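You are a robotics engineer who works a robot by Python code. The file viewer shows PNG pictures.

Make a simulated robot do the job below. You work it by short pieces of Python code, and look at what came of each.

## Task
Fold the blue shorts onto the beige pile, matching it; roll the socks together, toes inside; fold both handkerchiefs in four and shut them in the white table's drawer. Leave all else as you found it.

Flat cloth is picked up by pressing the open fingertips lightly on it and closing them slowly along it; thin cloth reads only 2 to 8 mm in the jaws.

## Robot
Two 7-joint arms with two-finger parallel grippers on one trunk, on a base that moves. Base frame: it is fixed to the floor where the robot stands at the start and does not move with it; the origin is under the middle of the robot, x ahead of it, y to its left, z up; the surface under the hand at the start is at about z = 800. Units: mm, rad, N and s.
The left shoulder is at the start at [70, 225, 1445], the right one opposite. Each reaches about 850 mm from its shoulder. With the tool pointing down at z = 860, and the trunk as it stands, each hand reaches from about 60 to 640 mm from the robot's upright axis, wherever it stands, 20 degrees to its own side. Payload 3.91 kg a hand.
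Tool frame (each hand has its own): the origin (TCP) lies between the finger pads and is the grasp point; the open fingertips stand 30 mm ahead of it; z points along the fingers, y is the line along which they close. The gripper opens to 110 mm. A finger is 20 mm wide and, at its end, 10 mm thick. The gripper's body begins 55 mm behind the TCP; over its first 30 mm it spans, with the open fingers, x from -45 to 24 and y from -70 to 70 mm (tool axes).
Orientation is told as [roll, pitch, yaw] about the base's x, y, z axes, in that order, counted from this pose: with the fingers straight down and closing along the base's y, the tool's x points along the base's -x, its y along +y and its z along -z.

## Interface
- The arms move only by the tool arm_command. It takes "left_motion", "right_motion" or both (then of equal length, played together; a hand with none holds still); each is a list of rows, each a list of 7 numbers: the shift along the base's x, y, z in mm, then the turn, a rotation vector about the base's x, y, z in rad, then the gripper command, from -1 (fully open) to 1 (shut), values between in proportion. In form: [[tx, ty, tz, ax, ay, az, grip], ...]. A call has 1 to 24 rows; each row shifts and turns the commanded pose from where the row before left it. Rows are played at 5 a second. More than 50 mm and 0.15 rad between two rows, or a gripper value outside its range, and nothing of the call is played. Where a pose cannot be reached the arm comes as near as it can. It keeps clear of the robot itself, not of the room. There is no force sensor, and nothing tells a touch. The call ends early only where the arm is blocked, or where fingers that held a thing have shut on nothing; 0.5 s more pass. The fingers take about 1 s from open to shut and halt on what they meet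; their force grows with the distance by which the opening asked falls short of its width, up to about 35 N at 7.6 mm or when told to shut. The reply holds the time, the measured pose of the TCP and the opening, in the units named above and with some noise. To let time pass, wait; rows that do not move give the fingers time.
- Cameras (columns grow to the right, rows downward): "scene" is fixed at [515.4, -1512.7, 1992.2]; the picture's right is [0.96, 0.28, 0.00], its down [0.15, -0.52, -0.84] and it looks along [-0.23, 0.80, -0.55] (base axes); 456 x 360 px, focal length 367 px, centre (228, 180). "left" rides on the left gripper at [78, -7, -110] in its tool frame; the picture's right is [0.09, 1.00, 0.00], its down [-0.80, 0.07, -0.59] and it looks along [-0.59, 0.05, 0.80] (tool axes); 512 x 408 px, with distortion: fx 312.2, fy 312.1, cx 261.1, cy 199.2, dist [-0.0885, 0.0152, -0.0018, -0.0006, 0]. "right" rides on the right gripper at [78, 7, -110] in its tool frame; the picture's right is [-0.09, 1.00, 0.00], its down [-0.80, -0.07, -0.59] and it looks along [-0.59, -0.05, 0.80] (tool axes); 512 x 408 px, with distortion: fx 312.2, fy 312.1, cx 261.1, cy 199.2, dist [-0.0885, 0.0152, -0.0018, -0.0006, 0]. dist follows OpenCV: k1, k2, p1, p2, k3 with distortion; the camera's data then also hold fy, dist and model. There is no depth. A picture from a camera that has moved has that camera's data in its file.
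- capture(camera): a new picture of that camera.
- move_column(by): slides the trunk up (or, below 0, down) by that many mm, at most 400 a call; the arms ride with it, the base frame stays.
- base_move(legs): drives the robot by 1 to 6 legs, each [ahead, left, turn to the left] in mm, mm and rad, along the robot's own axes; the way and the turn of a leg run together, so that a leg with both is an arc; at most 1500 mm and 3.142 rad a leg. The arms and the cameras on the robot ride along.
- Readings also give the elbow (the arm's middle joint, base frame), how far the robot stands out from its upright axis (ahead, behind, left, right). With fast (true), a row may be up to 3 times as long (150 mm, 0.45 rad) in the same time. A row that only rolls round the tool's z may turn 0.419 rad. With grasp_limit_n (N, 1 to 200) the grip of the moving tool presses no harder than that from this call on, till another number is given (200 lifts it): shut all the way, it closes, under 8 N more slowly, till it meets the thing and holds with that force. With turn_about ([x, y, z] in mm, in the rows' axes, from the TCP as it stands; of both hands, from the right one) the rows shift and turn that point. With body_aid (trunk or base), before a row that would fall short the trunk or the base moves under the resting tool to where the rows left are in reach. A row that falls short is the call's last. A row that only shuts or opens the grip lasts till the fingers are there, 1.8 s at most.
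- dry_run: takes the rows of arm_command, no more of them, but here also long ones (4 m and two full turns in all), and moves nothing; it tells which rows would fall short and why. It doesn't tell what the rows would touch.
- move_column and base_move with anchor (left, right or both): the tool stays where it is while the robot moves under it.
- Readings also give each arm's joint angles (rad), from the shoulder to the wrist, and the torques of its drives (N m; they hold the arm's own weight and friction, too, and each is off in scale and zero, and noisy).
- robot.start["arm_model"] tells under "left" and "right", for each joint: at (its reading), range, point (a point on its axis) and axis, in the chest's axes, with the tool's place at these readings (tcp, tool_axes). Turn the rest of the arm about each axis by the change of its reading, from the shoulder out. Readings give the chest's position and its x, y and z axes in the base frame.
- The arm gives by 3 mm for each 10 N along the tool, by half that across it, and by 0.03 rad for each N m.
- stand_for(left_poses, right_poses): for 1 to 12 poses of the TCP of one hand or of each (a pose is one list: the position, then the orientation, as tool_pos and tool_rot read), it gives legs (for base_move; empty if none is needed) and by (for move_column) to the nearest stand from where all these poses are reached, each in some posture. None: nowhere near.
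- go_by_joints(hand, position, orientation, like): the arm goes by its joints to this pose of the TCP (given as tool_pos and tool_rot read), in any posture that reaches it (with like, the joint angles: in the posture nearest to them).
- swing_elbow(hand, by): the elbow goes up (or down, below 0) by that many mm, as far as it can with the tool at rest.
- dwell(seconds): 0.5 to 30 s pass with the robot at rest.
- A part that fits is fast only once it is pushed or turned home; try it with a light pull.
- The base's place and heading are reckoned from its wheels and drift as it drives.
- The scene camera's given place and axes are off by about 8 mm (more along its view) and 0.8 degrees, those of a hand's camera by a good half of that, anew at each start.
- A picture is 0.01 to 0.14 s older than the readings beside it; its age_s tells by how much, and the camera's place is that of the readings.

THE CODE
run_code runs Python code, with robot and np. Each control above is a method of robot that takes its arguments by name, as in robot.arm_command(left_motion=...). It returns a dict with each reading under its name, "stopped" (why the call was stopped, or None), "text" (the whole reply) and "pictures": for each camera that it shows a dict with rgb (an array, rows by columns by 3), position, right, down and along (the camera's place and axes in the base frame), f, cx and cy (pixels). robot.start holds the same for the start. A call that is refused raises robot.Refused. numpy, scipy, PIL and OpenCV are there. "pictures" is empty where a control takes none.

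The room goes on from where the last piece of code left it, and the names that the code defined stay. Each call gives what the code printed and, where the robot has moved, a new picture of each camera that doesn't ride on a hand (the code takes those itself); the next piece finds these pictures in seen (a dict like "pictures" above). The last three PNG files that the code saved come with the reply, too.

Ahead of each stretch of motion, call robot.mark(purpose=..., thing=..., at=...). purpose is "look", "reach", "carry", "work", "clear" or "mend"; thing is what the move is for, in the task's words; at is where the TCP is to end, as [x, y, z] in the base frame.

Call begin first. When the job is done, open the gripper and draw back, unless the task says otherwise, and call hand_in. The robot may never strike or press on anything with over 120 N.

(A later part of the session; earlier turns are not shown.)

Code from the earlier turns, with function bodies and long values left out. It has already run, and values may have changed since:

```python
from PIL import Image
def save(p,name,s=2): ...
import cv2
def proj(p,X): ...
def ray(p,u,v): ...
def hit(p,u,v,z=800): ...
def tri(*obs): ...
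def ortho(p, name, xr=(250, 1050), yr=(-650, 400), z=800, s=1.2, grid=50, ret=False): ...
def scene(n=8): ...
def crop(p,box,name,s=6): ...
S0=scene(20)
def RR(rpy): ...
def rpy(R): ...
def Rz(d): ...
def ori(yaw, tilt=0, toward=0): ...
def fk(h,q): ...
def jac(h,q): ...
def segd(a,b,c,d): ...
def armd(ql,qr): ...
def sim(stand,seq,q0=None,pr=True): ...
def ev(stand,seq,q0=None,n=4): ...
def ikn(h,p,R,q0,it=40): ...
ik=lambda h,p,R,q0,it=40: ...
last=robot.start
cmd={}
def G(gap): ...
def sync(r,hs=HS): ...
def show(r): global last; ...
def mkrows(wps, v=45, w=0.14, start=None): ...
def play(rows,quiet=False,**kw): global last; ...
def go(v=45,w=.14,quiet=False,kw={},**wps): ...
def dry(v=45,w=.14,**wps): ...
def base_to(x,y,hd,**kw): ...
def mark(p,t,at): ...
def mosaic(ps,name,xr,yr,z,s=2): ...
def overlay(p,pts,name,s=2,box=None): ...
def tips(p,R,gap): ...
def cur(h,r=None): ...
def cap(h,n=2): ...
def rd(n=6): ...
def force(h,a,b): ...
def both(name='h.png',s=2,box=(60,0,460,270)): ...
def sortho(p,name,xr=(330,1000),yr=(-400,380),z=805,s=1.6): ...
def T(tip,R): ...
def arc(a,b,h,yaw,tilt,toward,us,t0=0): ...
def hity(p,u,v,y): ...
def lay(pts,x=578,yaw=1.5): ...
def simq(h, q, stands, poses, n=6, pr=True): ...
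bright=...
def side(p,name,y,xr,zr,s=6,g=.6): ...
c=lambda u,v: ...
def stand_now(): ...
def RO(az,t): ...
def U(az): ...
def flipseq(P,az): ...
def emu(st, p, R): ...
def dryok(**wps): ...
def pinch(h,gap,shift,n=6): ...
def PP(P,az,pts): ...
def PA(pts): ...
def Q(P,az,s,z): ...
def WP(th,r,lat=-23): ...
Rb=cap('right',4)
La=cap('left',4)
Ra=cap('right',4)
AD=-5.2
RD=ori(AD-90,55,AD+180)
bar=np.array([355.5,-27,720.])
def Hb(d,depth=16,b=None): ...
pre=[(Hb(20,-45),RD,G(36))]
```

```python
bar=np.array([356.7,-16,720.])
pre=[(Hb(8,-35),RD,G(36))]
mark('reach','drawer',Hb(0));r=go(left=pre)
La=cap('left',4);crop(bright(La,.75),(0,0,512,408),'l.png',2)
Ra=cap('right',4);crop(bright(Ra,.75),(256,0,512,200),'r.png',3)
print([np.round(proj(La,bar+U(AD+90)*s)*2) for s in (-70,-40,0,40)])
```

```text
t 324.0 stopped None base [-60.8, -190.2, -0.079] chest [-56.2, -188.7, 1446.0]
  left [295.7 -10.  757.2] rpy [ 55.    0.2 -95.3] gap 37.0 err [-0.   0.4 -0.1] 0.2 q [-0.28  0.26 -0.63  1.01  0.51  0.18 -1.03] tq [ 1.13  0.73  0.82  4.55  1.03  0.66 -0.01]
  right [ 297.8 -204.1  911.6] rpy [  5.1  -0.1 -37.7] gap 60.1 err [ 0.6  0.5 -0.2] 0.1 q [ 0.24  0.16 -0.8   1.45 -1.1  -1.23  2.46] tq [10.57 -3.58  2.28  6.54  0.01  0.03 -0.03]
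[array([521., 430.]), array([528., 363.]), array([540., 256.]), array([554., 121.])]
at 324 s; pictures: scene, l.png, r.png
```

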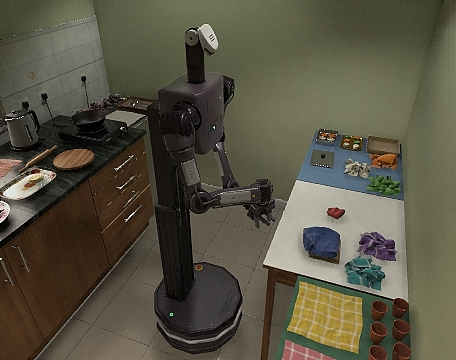

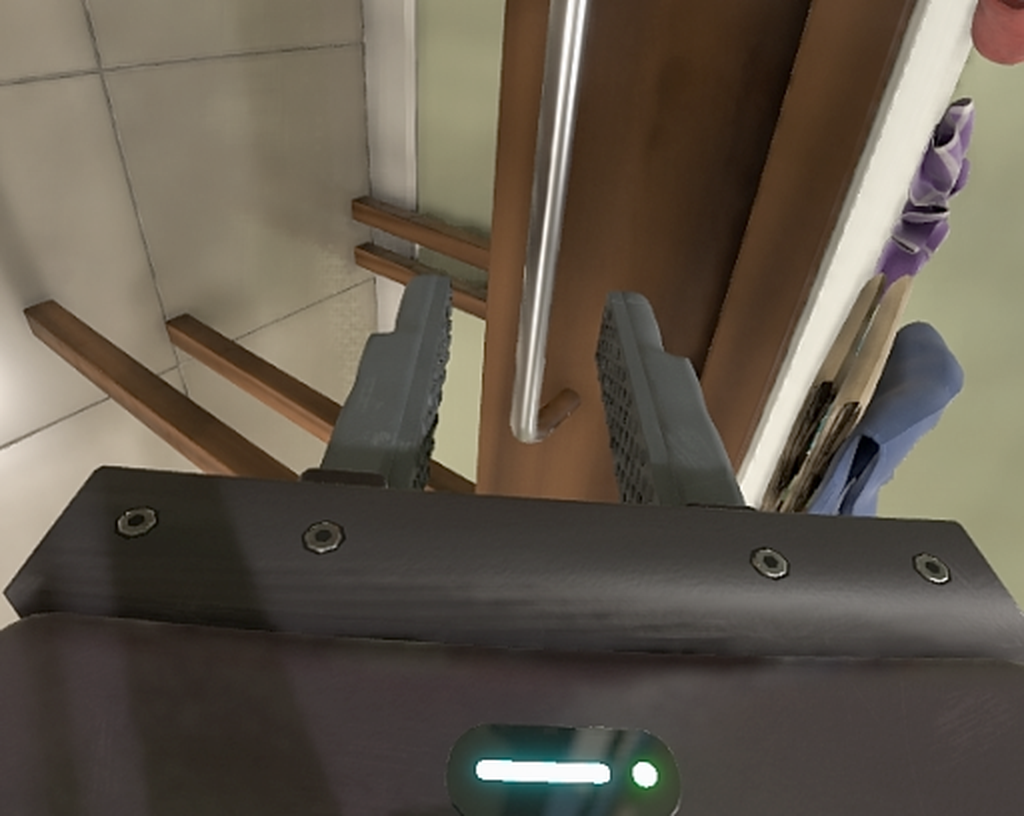

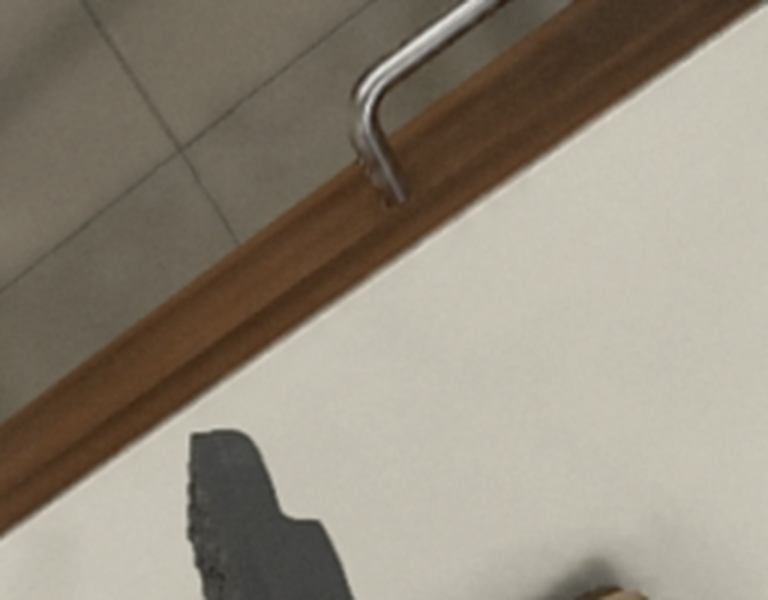

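```python
bar=np.array([357.2,-16,720.7])
r0=go(left=[(Hb(0,0),RD,G(30)),(Hb(0,17),RD,G(28))],v=20,quiet=True)
mark('work','drawer',Hb(240,17))
r1=go(left=[(None,None,1,4)]);print(force('left',r0,r1))
if r1['left_finger_gap']>5:
    r2=go(left=[(Hb(10,17),RD,1,2),(Hb(110,17),RD,1,5)],v=25);print(force('left',r0,r2))
La=cap('left',3);crop(bright(La,.75),(0,0,512,408),'l.png',2)
Ra=cap('right',3);crop(bright(Ra,.75),(0,0,512,408),'r.png',2)
```

```text
t 326.9 stopped None base [-60.8, -190.2, -0.079] chest [-55.5, -188.9, 1446.0]
  left [346.5 -15.2 728.7] rpy [ 54.9  -0.3 -95.2] gap 9.7 err [-0.1 -0.2  0.5] 0.3 q [-0.07  0.14 -0.6   0.69  0.45  0.27 -1.  ] tq [3.39 0.87 0.9  4.61 0.95 0.65 0.  ]
  right [ 298.1 -204.2  911.6] rpy [  5.1  -0.1 -37.7] gap 60.1 err [ 0.9  0.4 -0.2] 0.1 q [ 0.24  0.16 -0.8   1.45 -1.1  -1.23  2.46] tq [ 9.82 -3.36  2.12  6.77  0.01  0.03  0.02]
[-3.45  1.33  5.33]
t 328.7 stopped None base [-60.8, -190.2, -0.079] chest [-55.7, -189.2, 1446.0]
  left [241.1  -6.2 728.6] rpy [ 54.9  -0.4 -95.1] gap 9.7 err [ 4.1 -1.1  0.4] 0.4 q [-0.31  0.19 -0.62  0.84  0.56  0.34 -0.99] tq [-3.14  1.53  0.39  2.03  1.61  0.45 -0.14]
  right [ 297.6 -204.4  911.8] rpy [  5.1  -0.1 -37.7] gap 60.1 err [0.4 0.2 0. ] 0.1 q [ 0.24  0.17 -0.8   1.45 -1.1  -1.23  2.46] tq [10.85 -3.83  2.29  6.53  0.11  0.16 -0.06]
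[-13.85   3.14  12.16]
at 329 s; pictures: scene, l.png, r.png
```

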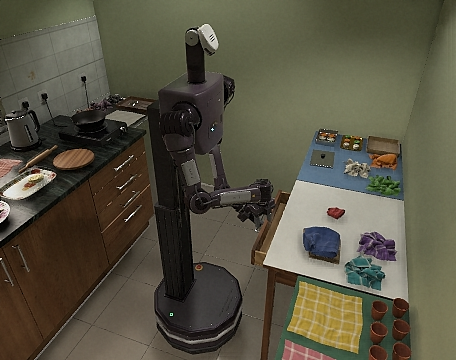

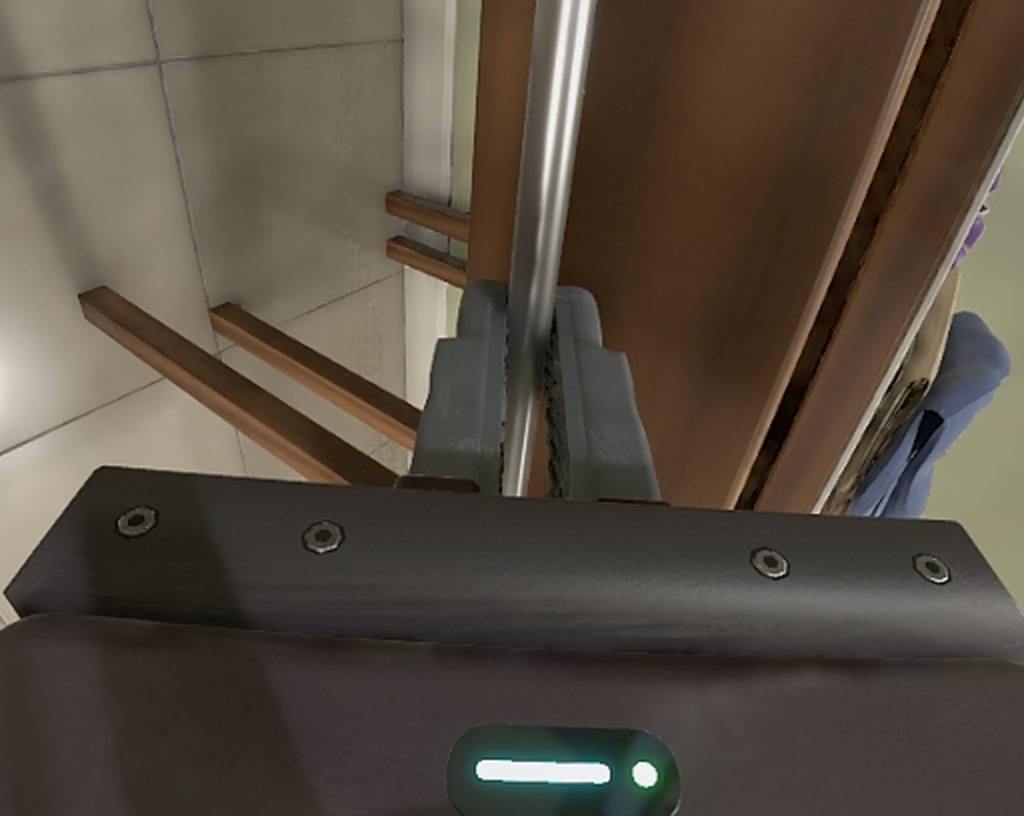

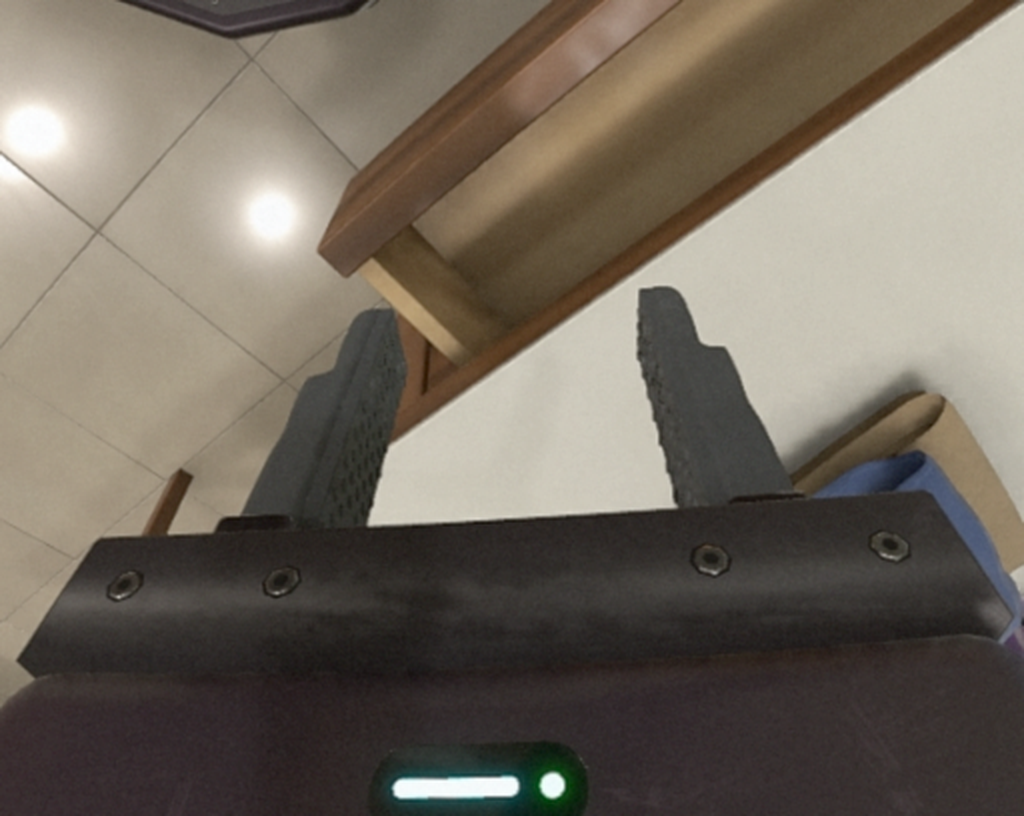

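```python
r2=go(left=[(Hb(200,17),RD,1,4)],v=25);e=np.array(r2['left_tool_pos'])-cmd['left'][0]
if np.linalg.norm(e)<8:
    r2=go(left=[(Hb(252,17),RD,1,4)],v=25);print(force('left',r0,r2))
Ra=cap('right',3);crop(bright(Ra,.75),(0,0,512,408),'r.png',2)
```

```text
t 329.9 stopped None base [-60.8, -190.2, -0.079] chest [-56.3, -189.1, 1446.0]
  left [151.6   1.3 728.5] rpy [ 55.   -0.5 -95.1] gap 9.7 err [ 4.2 -1.8  0.3] 0.5 q [-0.45  0.17 -0.61  0.82  0.65  0.48 -0.96] tq [-7.07  1.28 -0.03  0.95  1.76  0.47 -0.12]
  right [ 297.7 -204.3  911.7] rpy [  5.1  -0.1 -37.7] gap 60.1 err [ 0.5  0.3 -0.1] 0.1 q [ 0.24  0.16 -0.8   1.45 -1.1  -1.23  2.46] tq [10.72 -3.87  2.31  6.45  0.12  0.17 -0.06]
t 331.1 stopped None base [-60.8, -190.3, -0.079] chest [-56.2, -189.4, 1446.0]
  left [100.2   5.7 728.5] rpy [ 55.1  -0.5 -95.2] gap 9.7 err [ 4.6 -2.1  0.3] 0.5 q [-0.51  0.14 -0.59  0.75  0.69  0.59 -0.94] tq [-9.64  1.72  0.15 -0.84  1.79  0.11 -0.21]
  right [ 297.9 -204.5  911.7] rpy [  5.1  -0.1 -37.7] gap 60.1 err [ 0.7  0.1 -0.1] 0.1 q [ 0.24  0.16 -0.8   1.45 -1.1  -1.23  2.46] tq [10.51 -3.56  2.01  6.4   0.13  0.12 -0.04]
[-20.87   3.82  17.12]
at 331 s; pictures: scene, r.png
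```

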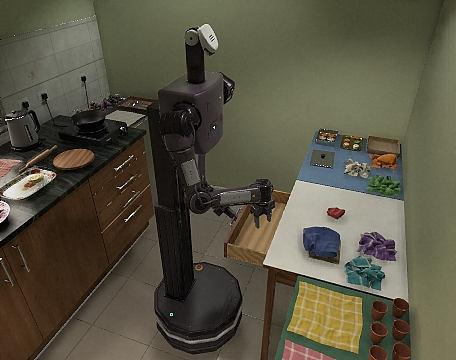

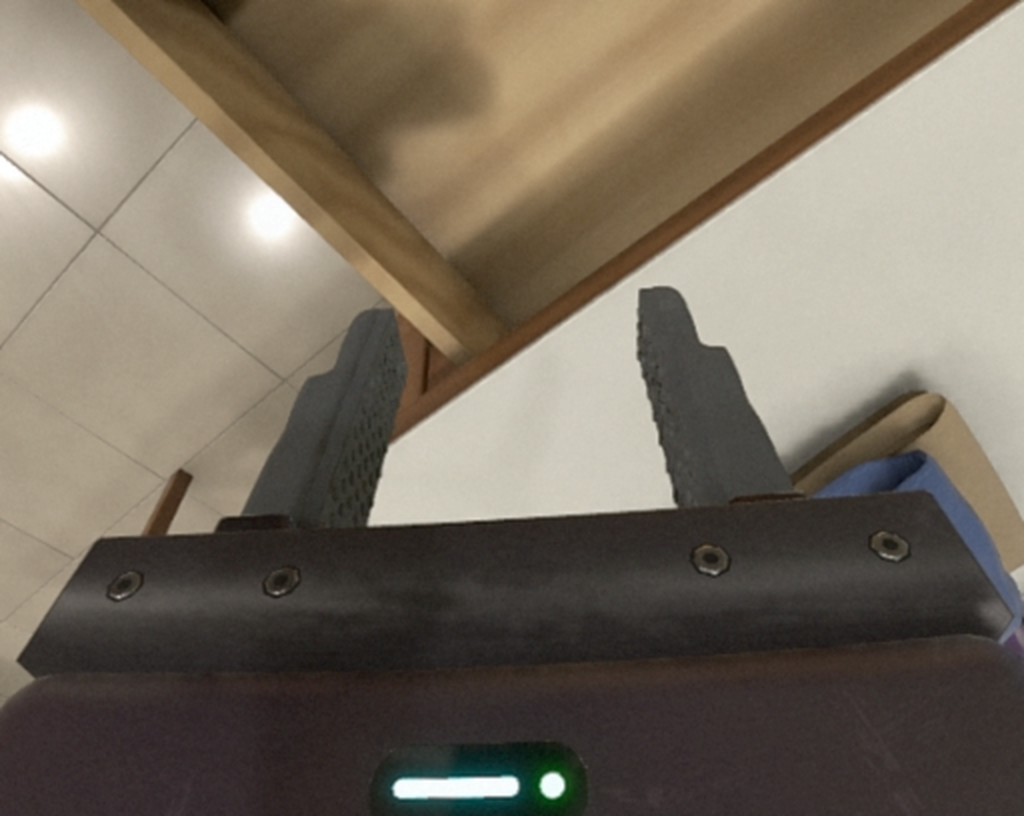

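```python
def RB(a,l,z):
    bx,by,h=last['robot x, y, heading'];return np.array([bx,by,0])+Rz(np.degrees(h))@[a,l,0]+[0,0,z]
RLv=ori(-94.5);RRv=ori(85.5)
wl=[(Hb(248,17),RD,G(28),3),(Hb(250,-22),RD,G(32)),(RB(190,210,900),ori(-95,28,175),G(44)),(RB(330,240,1010),ori(-94.5,5,175),G(44))]
wr=[None,None,(RB(350,-110,970),ori(15),G(50)),(RB(370,-190,1030),ori(55),G(44))]
wl2=[(RB(420,260,1075),RLv,G(44))];wr2=[(RB(420,-260,1075),RRv,G(44))]
print(dryok(left=wl+wl2,right=wr+wr2))
mark('clear','drawer',wl[-1][0]);r=go(left=wl,right=wr)
LD=cap('left',4);crop(bright(LD,.75),(0,0,512,408),'l.png',2)
mark('reach','handkerchiefs',wl2[-1][0]);r=go(left=wl2,right=wr2)
LD2=cap('left',4);crop(bright(LD2,.75),(0,0,512,408),'l2.png',2)
RD2=cap('right',4);crop(bright(RD2,.75),(0,0,512,408),'r2.png',2)
```

```text
every row is in reach
t 336.7 stopped None base [-60.8, -190.2, -0.079] chest [-55.3, -190.6, 1446.2]
  left [ 288.    22.9 1010.2] rpy [  5.1  -0.1 -94.6] gap 43.8 err [ 0.9 -0.   0.2] 0.2 q [-0.46 -0.11  0.14  2.18 -0.26 -1.62 -1.49] tq [ 1.36 -0.64 -0.24  8.26 -0.07  0.12 -0.04]
  right [ 293.2 -409.7 1029.9] rpy [ 0.3  0.  54.9] gap 45.1 err [ 0.1 -0.8 -0.1] 0.3 q [ 1.13  0.9  -1.58  1.97 -1.34 -0.39  1.56] tq [12.82  2.81  6.7   2.67  0.03 -0.07  0.03]
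t 338.1 stopped None base [-60.8, -190.2, -0.079] chest [-54.9, -190.9, 1446.0]
  left [ 378.3   35.6 1076.1] rpy [  0.1   0.  -94.6] gap 43.8 err [-0.1 -0.1  1.1] 0.1 q [-0.03 -0.1   0.2   2.01 -0.23 -1.97 -1.56] tq [ 7.25  0.6  -1.08  7.27 -0.05  0.06  0.02]
  right [ 337.2 -483.7 1075.5] rpy [ 0.2  0.1 85.3] gap 45.1 err [-0.2 -1.1  0.5] 0.3 q [ 1.39  1.03 -1.71  1.9  -1.33 -0.18  0.85] tq [13.73  1.43  7.69  1.06 -0.11 -0.12  0.03]
at 338 s; pictures: scene, l.png, l2.png, r2.png
```

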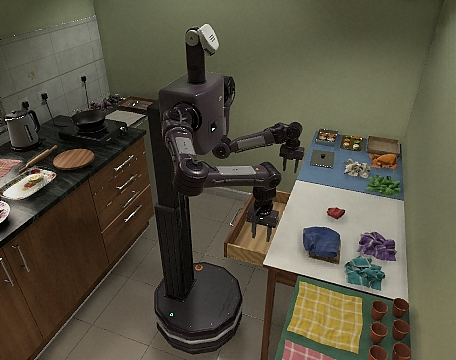

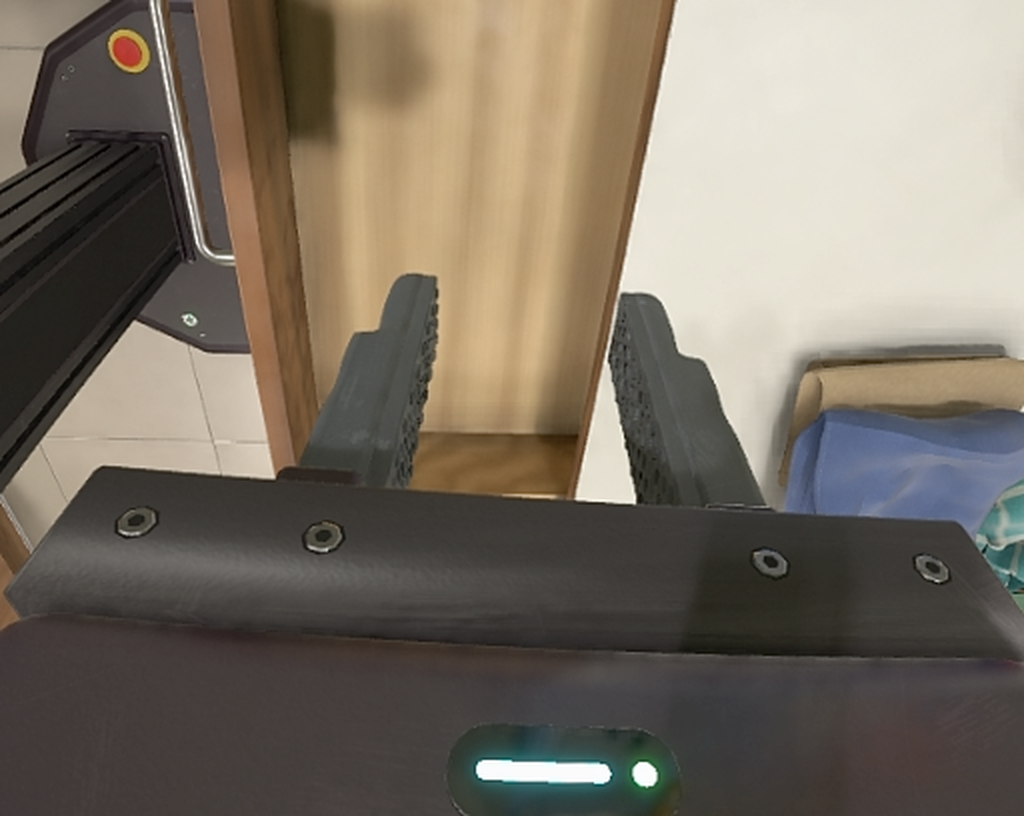

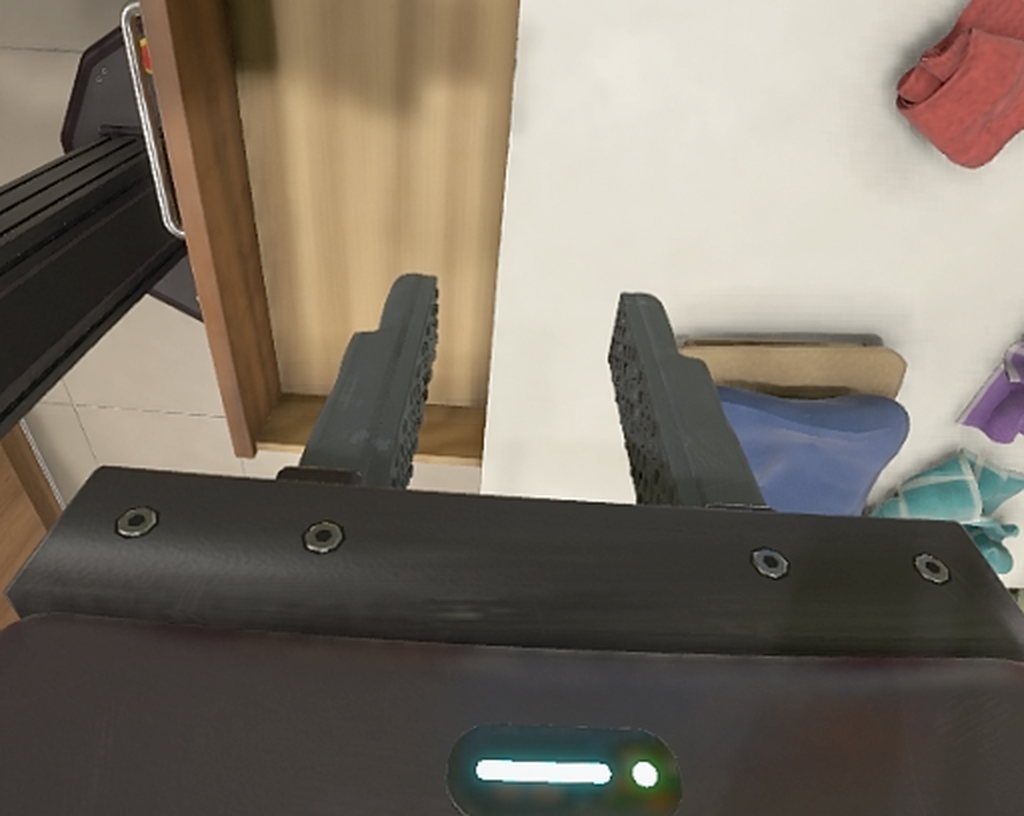

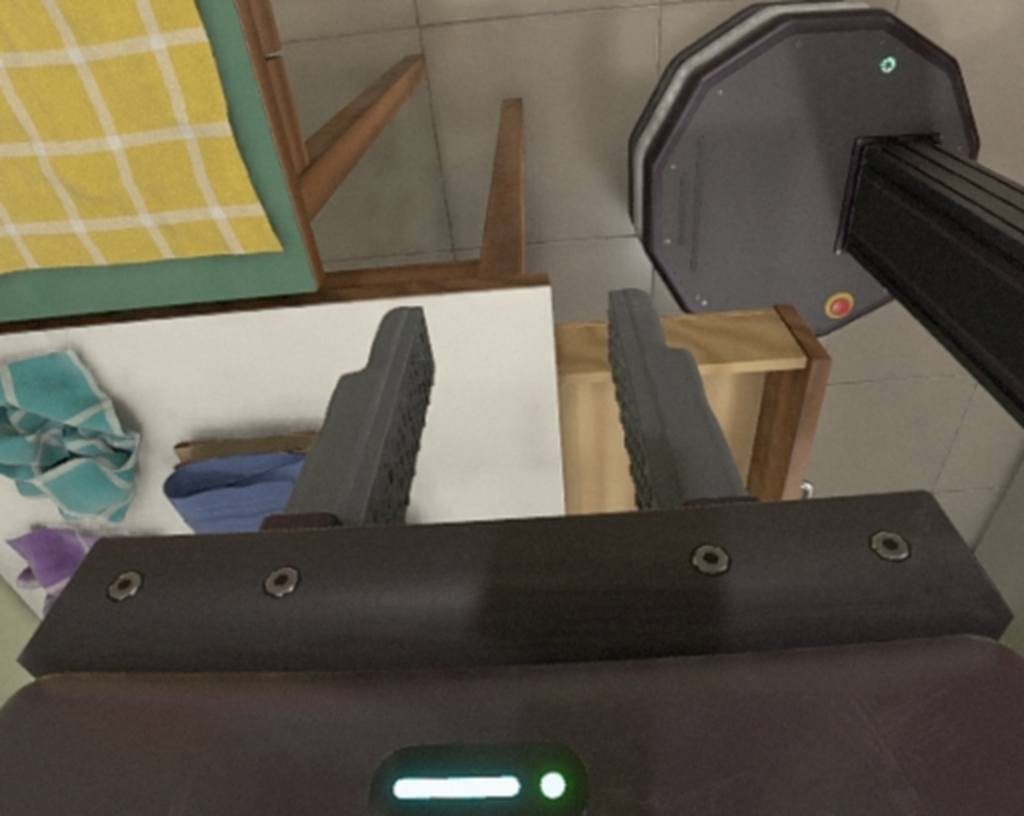

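```python
def dl(X): return np.round([X@U(AD),X@U(AD+90)],1)
for z in (675,680,685,690,695):
    print(z,'front/floor',[dl(hit(p,u/2,v/2,z)) for p,u,v in [(LD,291,150),(LD,304,430),(LD2,241,70),(LD2,281,390),(RD2,768,376),(RD2,751,480)]])
for z in (680,685,690):
    print(z,'side/floor',[dl(hit(p,u/2,v/2,z)) for p,u,v in [(LD,425,432),(LD,575,436),(LD2,284,393),(LD2,483,408)]])
print('front top outer corner',tri((LD2,237/2,457/2),(RD2,830/2,358/2)))
print('table corner',hit(RD2,551/2,287/2,800),'edge',hit(RD2,565/2,510/2,800),hit(LD2,520/2,5/2,800),hit(LD2,482/2,490/2,800))
print('green corner',hit(RD2,317/2,291/2,800),hit(RD2,233/2,2/2,800),'yellow corner',hit(RD2,282/2,251/2,801),hit(RD2,195/2,2/2,801),hit(RD2,2/2,272/2,801))
print('legs',hit(RD2,512/2,101/2,0),hit(RD2,413/2,58/2,0))
```

```text
675 front/floor [array([159.6,   1.4]), array([ 143.1, -246. ]), array([160.9,  57.7]), array([ 155.4, -241.7]), array([ 152.6, -164.9]), array([149.6, -20.7])]
680 front/floor [array([160.8,   2.8]), array([ 144.5, -241.8]), array([162.9,  58.5]), array([ 157.5, -237.9]), array([ 154.8, -168.5]), array([151.8, -25.7])]
685 front/floor [array([162. ,   4.2]), array([ 145.9, -237.5]), array([164.9,  59.4]), array([ 159.5, -234.1]), array([ 156.9, -172.1]), array([154. , -30.8])]
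690 front/floor [array([163.2,   5.7]), array([ 147.3, -233.3]), array([166.9,  60.3]), array([ 161.6, -230.3]), array([ 159.1, -175.7]), array([156.2, -35.8])]
695 front/floor [array([164.4,   7.1]), array([ 148.7, -229.1]), array([168.9,  61.2]), array([ 163.6, -226.5]), array([ 161.3, -179.3]), array([158.4, -40.8])]
680 side/floor [array([ 252.2, -241. ]), array([ 391.3, -242.5]), array([ 160.1, -241.4]), array([ 362.6, -240.8])]
685 side/floor [array([ 252.4, -236.8]), array([ 389.8, -238.2]), array([ 162.1, -237.6]), array([ 362.6, -237. ])]
690 side/floor [array([ 252.5, -232.6]), array([ 388.4, -234. ]), array([ 164.1, -233.7]), array([ 362.7, -233.1])]
front top outer corner (array([ 121.79, -259.88,  771.63]), [array([ 0.5, -0.1]), array([0.6, 0.1])])
table corner [ 333.85 -373.17  800.  ] edge [ 352.69 -157.35  800.  ] [376.14  91.04 800.  ] [ 344.41 -270.44  800.  ]
green corner [ 491.27 -398.45  800.  ] [ 476.7  -571.69  800.  ] yellow corner [ 503.45 -430.82  801.  ] [ 496.76 -576.09  801.  ] [ 706.91 -455.31  801.  ]
legs [ 372.31 -348.91    0.  ] [ 526.41 -447.92    0.  ]
at 338 s; pictures: none, as the robot has not moved
```

```python
mark('reach','handkerchiefs',[660,-475,1075])
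r=robot.base_move(legs=[[70,-310,0],[245,-180,0]]);sync(r);show(r);last=r
LH=cap('left',6);RH=cap('right',6)
crop(bright(LH,.9),(0,0,512,280),'l.png',2);crop(bright(RH,.9),(0,0,512,280),'r.png',2)
```

```text
t 342.4 stopped None base [216.4, -695.6, -0.072] chest [220.0, -697.0, 1446.0]
  left [ 651.7 -467.5 1076. ] rpy [  0.2  -0.1 -94.2] gap 43.8 err [0. 0. 0.] 0.0 q [-0.03 -0.1   0.2   2.01 -0.23 -1.97 -1.56] tq [ 8.2   0.29 -1.15  7.36  0.06  0.07  0.  ]
  right [ 614.6 -987.3 1077.1] rpy [ 0.1  0.  85.7] gap 45.1 err [0. 0. 0.] 0.0 q [ 1.39  1.03 -1.7   1.9  -1.32 -0.18  0.85] tq [13.46  1.5   7.38  0.7   0.04  0.04  0.  ]
at 342 s; pictures: scene, l.png, r.png
```

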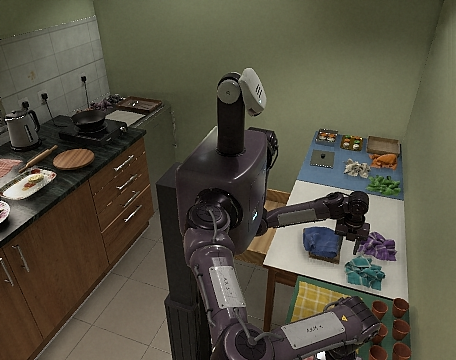

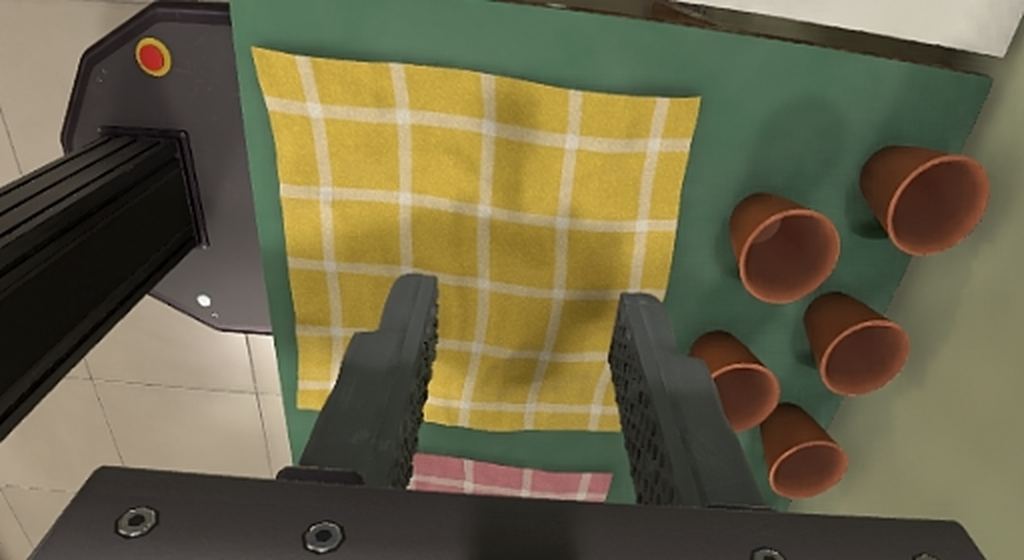

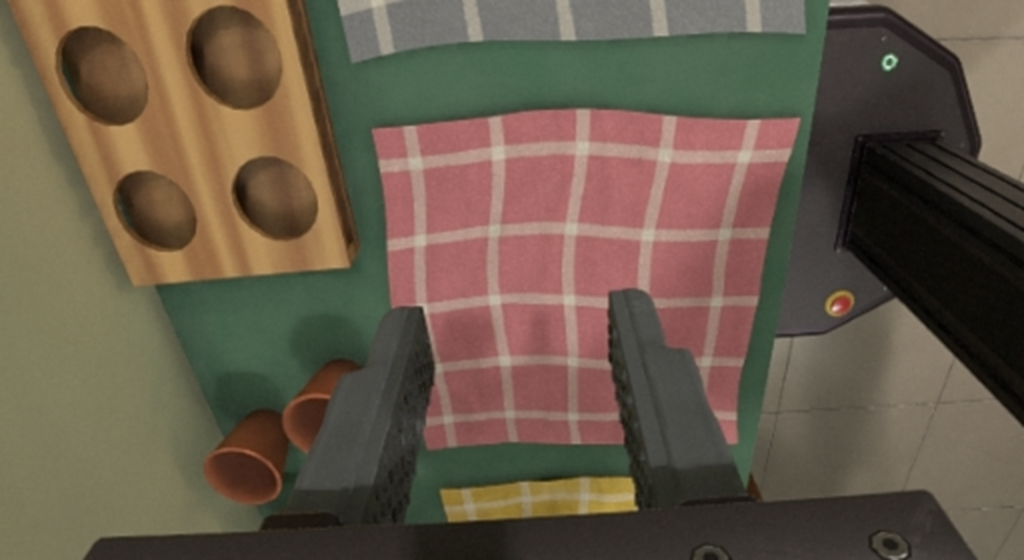

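```python
mosaic([LH,RH],'o.png',(440,960),(-1120,-380),801,1.6)
crop(bright(RD2,.8),(0,150,130,320),'a.png',6)
crop(bright(LD2,.8),(410,150,512,300),'b.png',6)
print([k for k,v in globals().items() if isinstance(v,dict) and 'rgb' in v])
```

```text
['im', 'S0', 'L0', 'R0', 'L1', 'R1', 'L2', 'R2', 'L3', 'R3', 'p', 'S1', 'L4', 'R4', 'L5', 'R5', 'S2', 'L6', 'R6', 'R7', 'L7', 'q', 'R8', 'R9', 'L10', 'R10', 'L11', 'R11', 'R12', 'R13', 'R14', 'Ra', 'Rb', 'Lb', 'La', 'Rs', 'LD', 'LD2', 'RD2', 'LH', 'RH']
at 342 s; pictures: o.png, a.png, b.png
```

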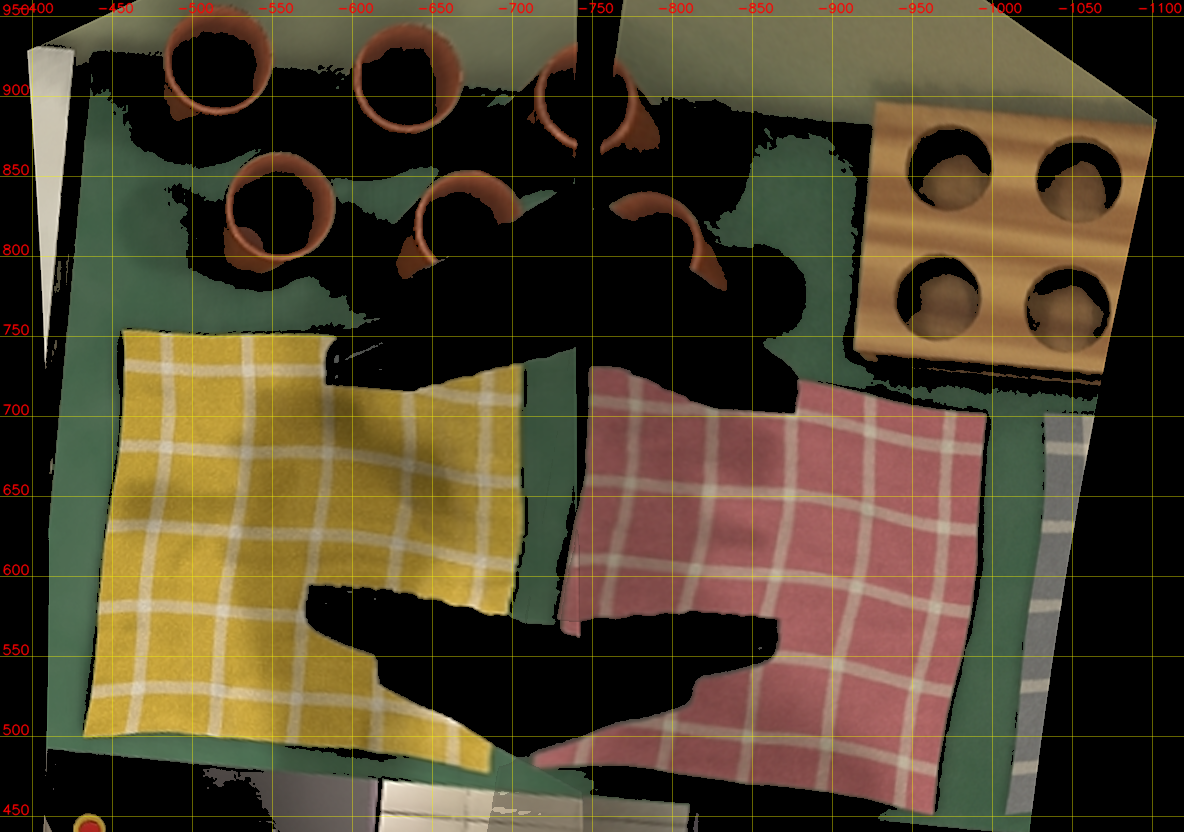

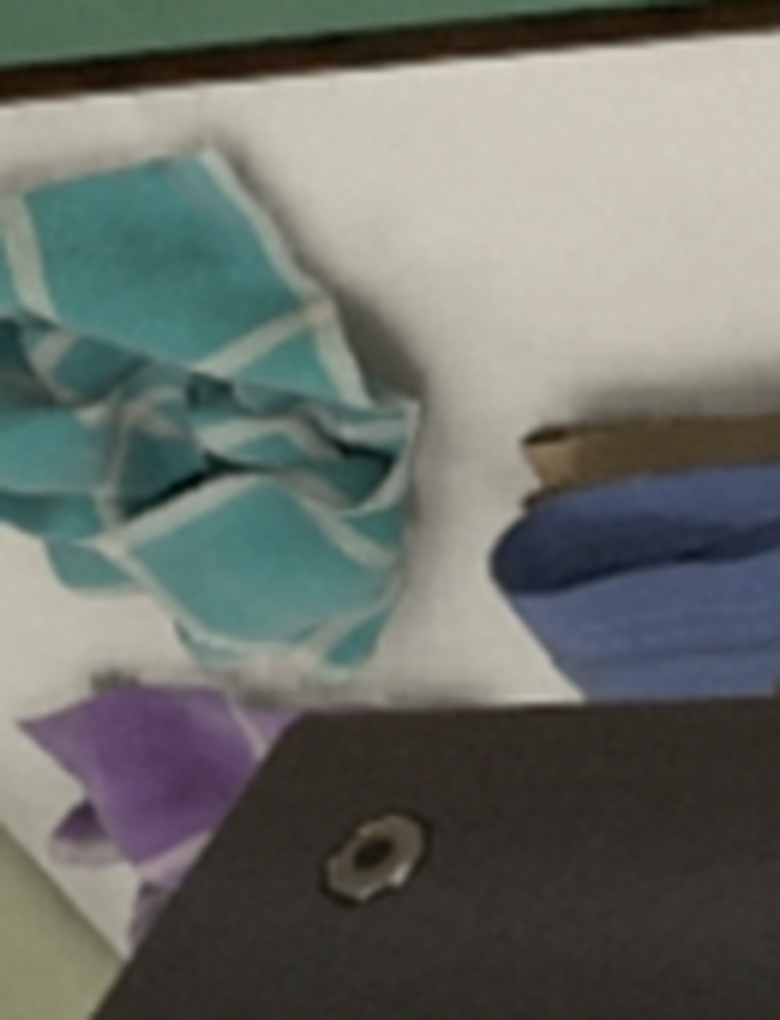

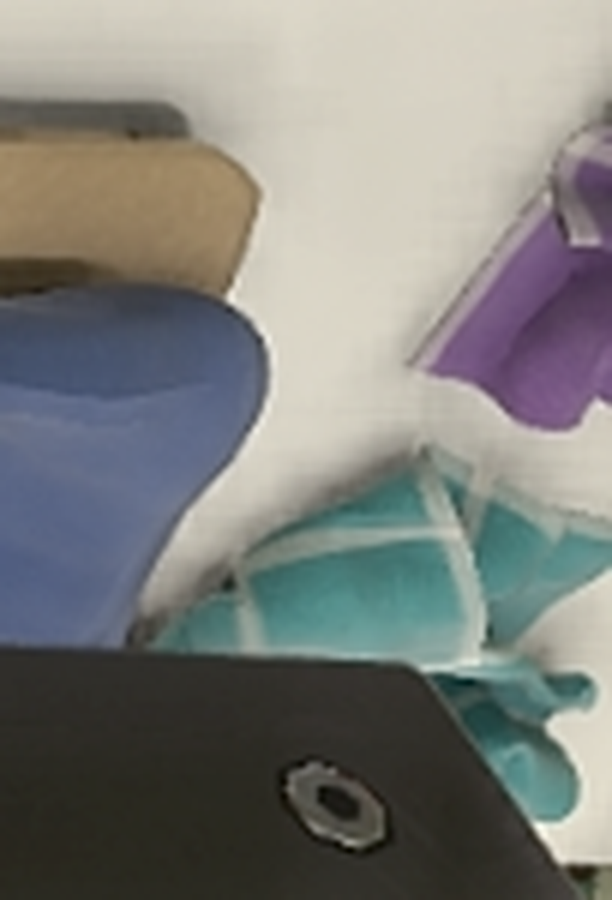

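```python
names=['L0','R0','L1','R1','L2','R2','L3','R3','L4','R4','L5','R5','L6','R6','L7','R7','R8','R9','L10','R10','L11','R11','R13','R14']
ims=[]
for n in names:
    p=globals()[n];im=cv2.resize(p['rgb'][:260],(340,173)).copy();cv2.putText(im,n,(4,16),0,.6,(255,0,0),2);ims.append(im)
Image.fromarray(np.vstack([np.hstack(ims[i:i+4]) for i in range(0,24,4)])).save('a.png')
crop(S0,(280,120,420,360),'s.png',5)
```

```text
at 342 s; pictures: a.png, s.png
```

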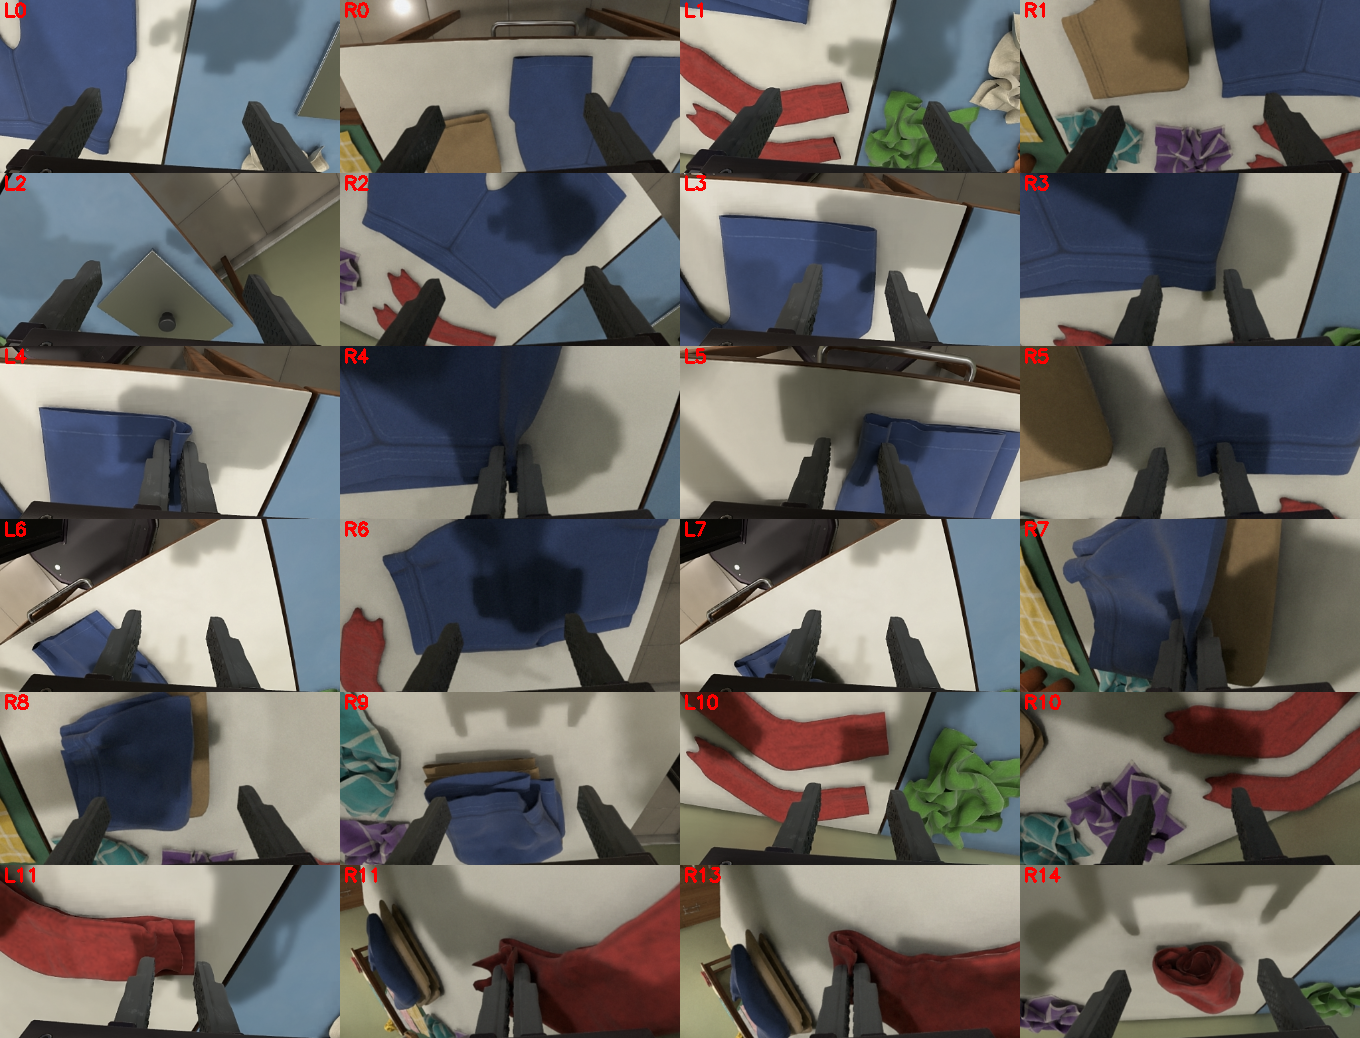

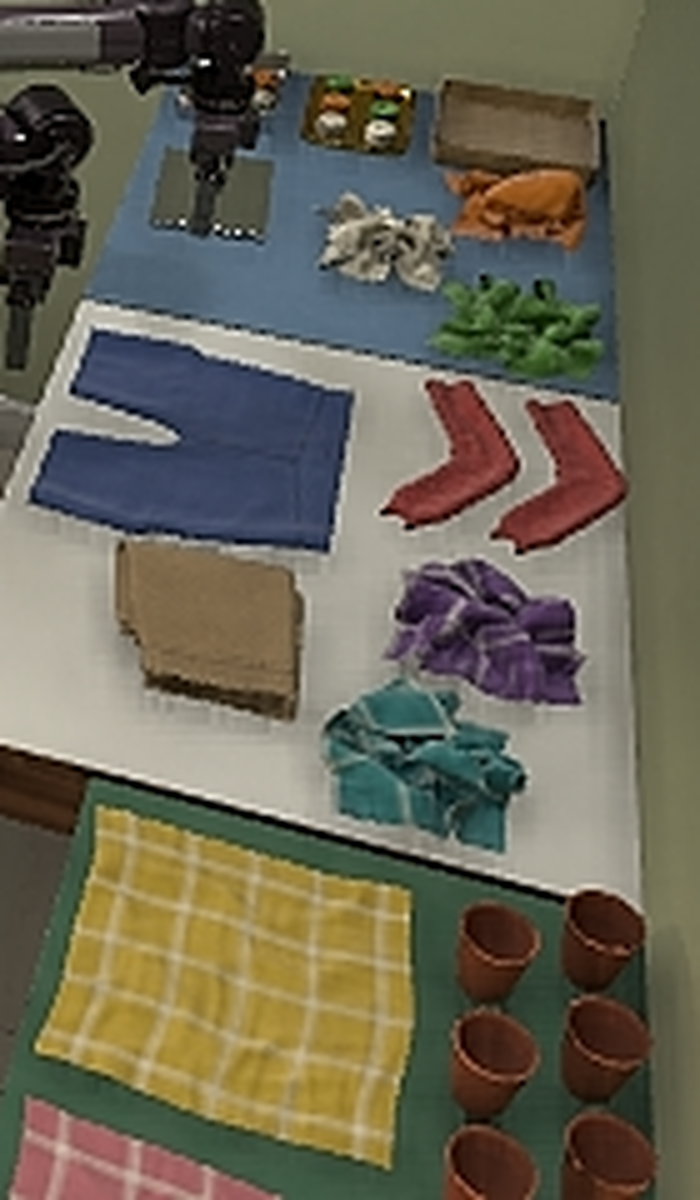

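```python
X,e=tri((LH,200/2,245/2),(RH,840/2,250/2));print('column foot',X,e)
b=last['robot x, y, heading'];h=np.degrees(b[2])
for p,u,v in [(LH,200,245),(LH,182,132),(RH,840,250),(RH,857,137)]:
    for z in (280,320):print(z,Rz(-h)@(hit(p,u/2,v/2,z)-[b[0],b[1],0]),end='; ')
    print()
def legs_to(pts):
    b=last['robot x, y, heading'];c=np.array([b[0],b[1],0.]);o=[]
    for q in pts:
        q=np.array([q[0],q[1],0.]);d=Rz(-np.degrees(b[2]))@(q-c);o.append([float(d[0]),float(d[1]),0.]);c=q
    return o
print(legs_to([(35,-450),(110,-80)]))
```

```text
column foot [ 249.16 -696.05  452.6 ] [array([ 0.5, -0. ]), array([0.4, 0.1])]
280 [-57.56 -77.28 280.  ]; 320 [-36.92 -58.98 320.  ]; 
280 [-49.38  94.21 280.  ]; 320 [-29.1  104.94 320.  ]; 
280 [-54.6   82.88 280.  ]; 320 [-34.09  64.06 320.  ]; 
280 [-46.79 -90.39 280.  ]; 320 [ -26.62 -101.55  320.  ]; 
[[-198.59793996130813, 231.91416136821977, 0.0], [48.18869496102976, 374.436709842869, 0.0]]
at 342 s; pictures: none, as the robot has not moved
```

```python
mark('reach','handkerchiefs',[510,-370,1077])
r=robot.base_move(legs=legs_to([(35,-450),(115,-80)]));sync(r);show(r);last=r;print(r['stopped'])
LH2=cap('left',6);RH2=cap('right',6)
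crop(bright(LH2,.9),(0,0,512,280),'l.png',2);crop(bright(RH2,.9),(0,0,512,280),'r.png',2)
print(r['trunk travel left (down, up)'],r['right_elbow'],r['left_elbow'])
```

```text
t 346.7 stopped None base [121.3, -87.4, -0.085] chest [126.7, -92.8, 1446.0]
  left [ 560.9  132.4 1076.2] rpy [  0.1   0.1 -95. ] gap 43.8 err [0. 0. 0.] 0.0 q [-0.03 -0.1   0.2   2.01 -0.23 -1.97 -1.56] tq [ 7.56  0.86 -0.77  7.06 -0.05  0.    0.01]
  right [ 517.4 -386.8 1075.5] rpy [ 0.2 -0.2 85. ] gap 45.1 err [0. 0. 0.] 0.0 q [ 1.39  1.03 -1.7   1.9  -1.32 -0.18  0.85] tq [13.95  0.83  7.75  0.75  0.04  0.11 -0.05]
None
[-941.0, -1.0] [319.0, -580.0, 1413.0] [220.0, 103.0, 1147.0]
at 347 s; pictures: scene, l.png, r.png
```

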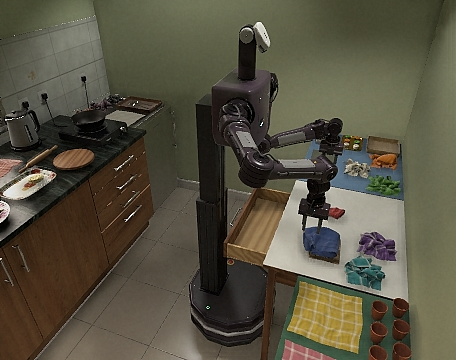

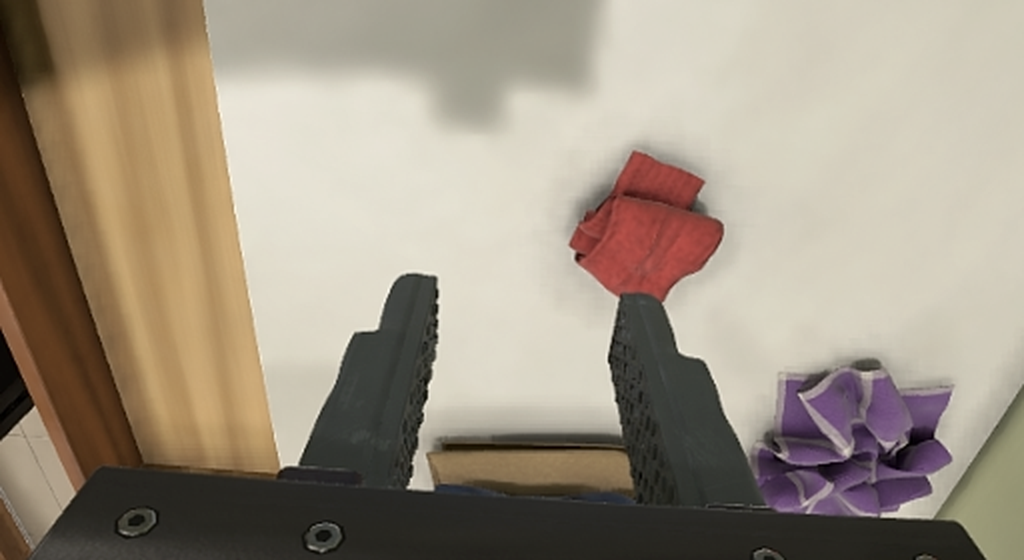

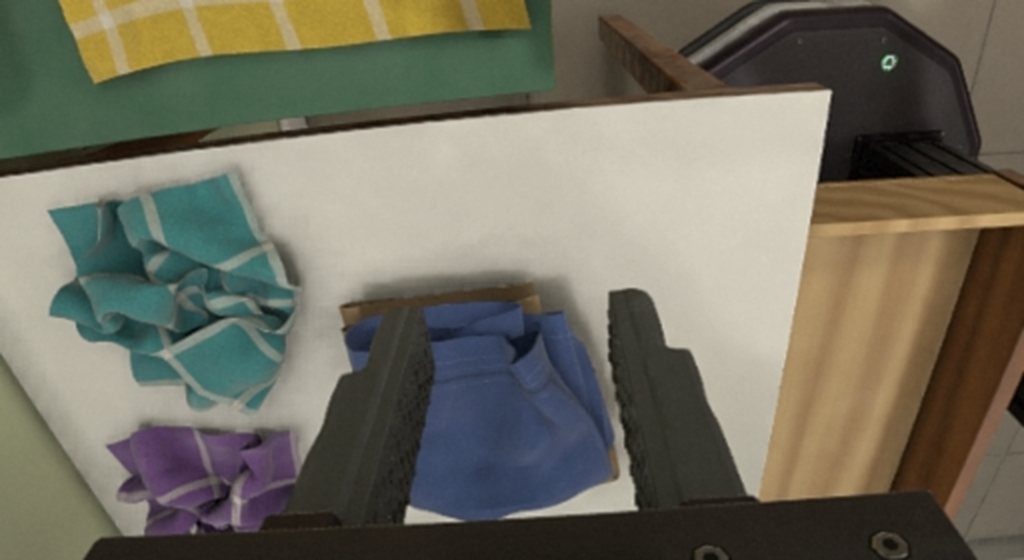

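```python
LH2=cap('left',10);RH2=cap('right',10)
ortho(bright(LH2,.75),'a.png',(660,960),(-280,-20),805,4)
ortho(bright(RH2,.7),'b.png',(640,940),(-410,-80),805,4)
crop(bright(RH2,.65),(10,70,170,270),'c.png',6)
print('table corner',hit(RH2,830/2,91/2,800),'edge',hit(RH2,763/2,490/2,800),hit(LH2,205/2,5/2,800),hit(LH2,277/2,465/2,800))
```

```text
table corner [ 336.69 -371.48  800.  ] edge [360.88 -49.   800.  ] [387.55 192.03 800.  ] [ 352.4  -144.13  800.  ]
at 347 s; pictures: a.png, b.png, c.png
```

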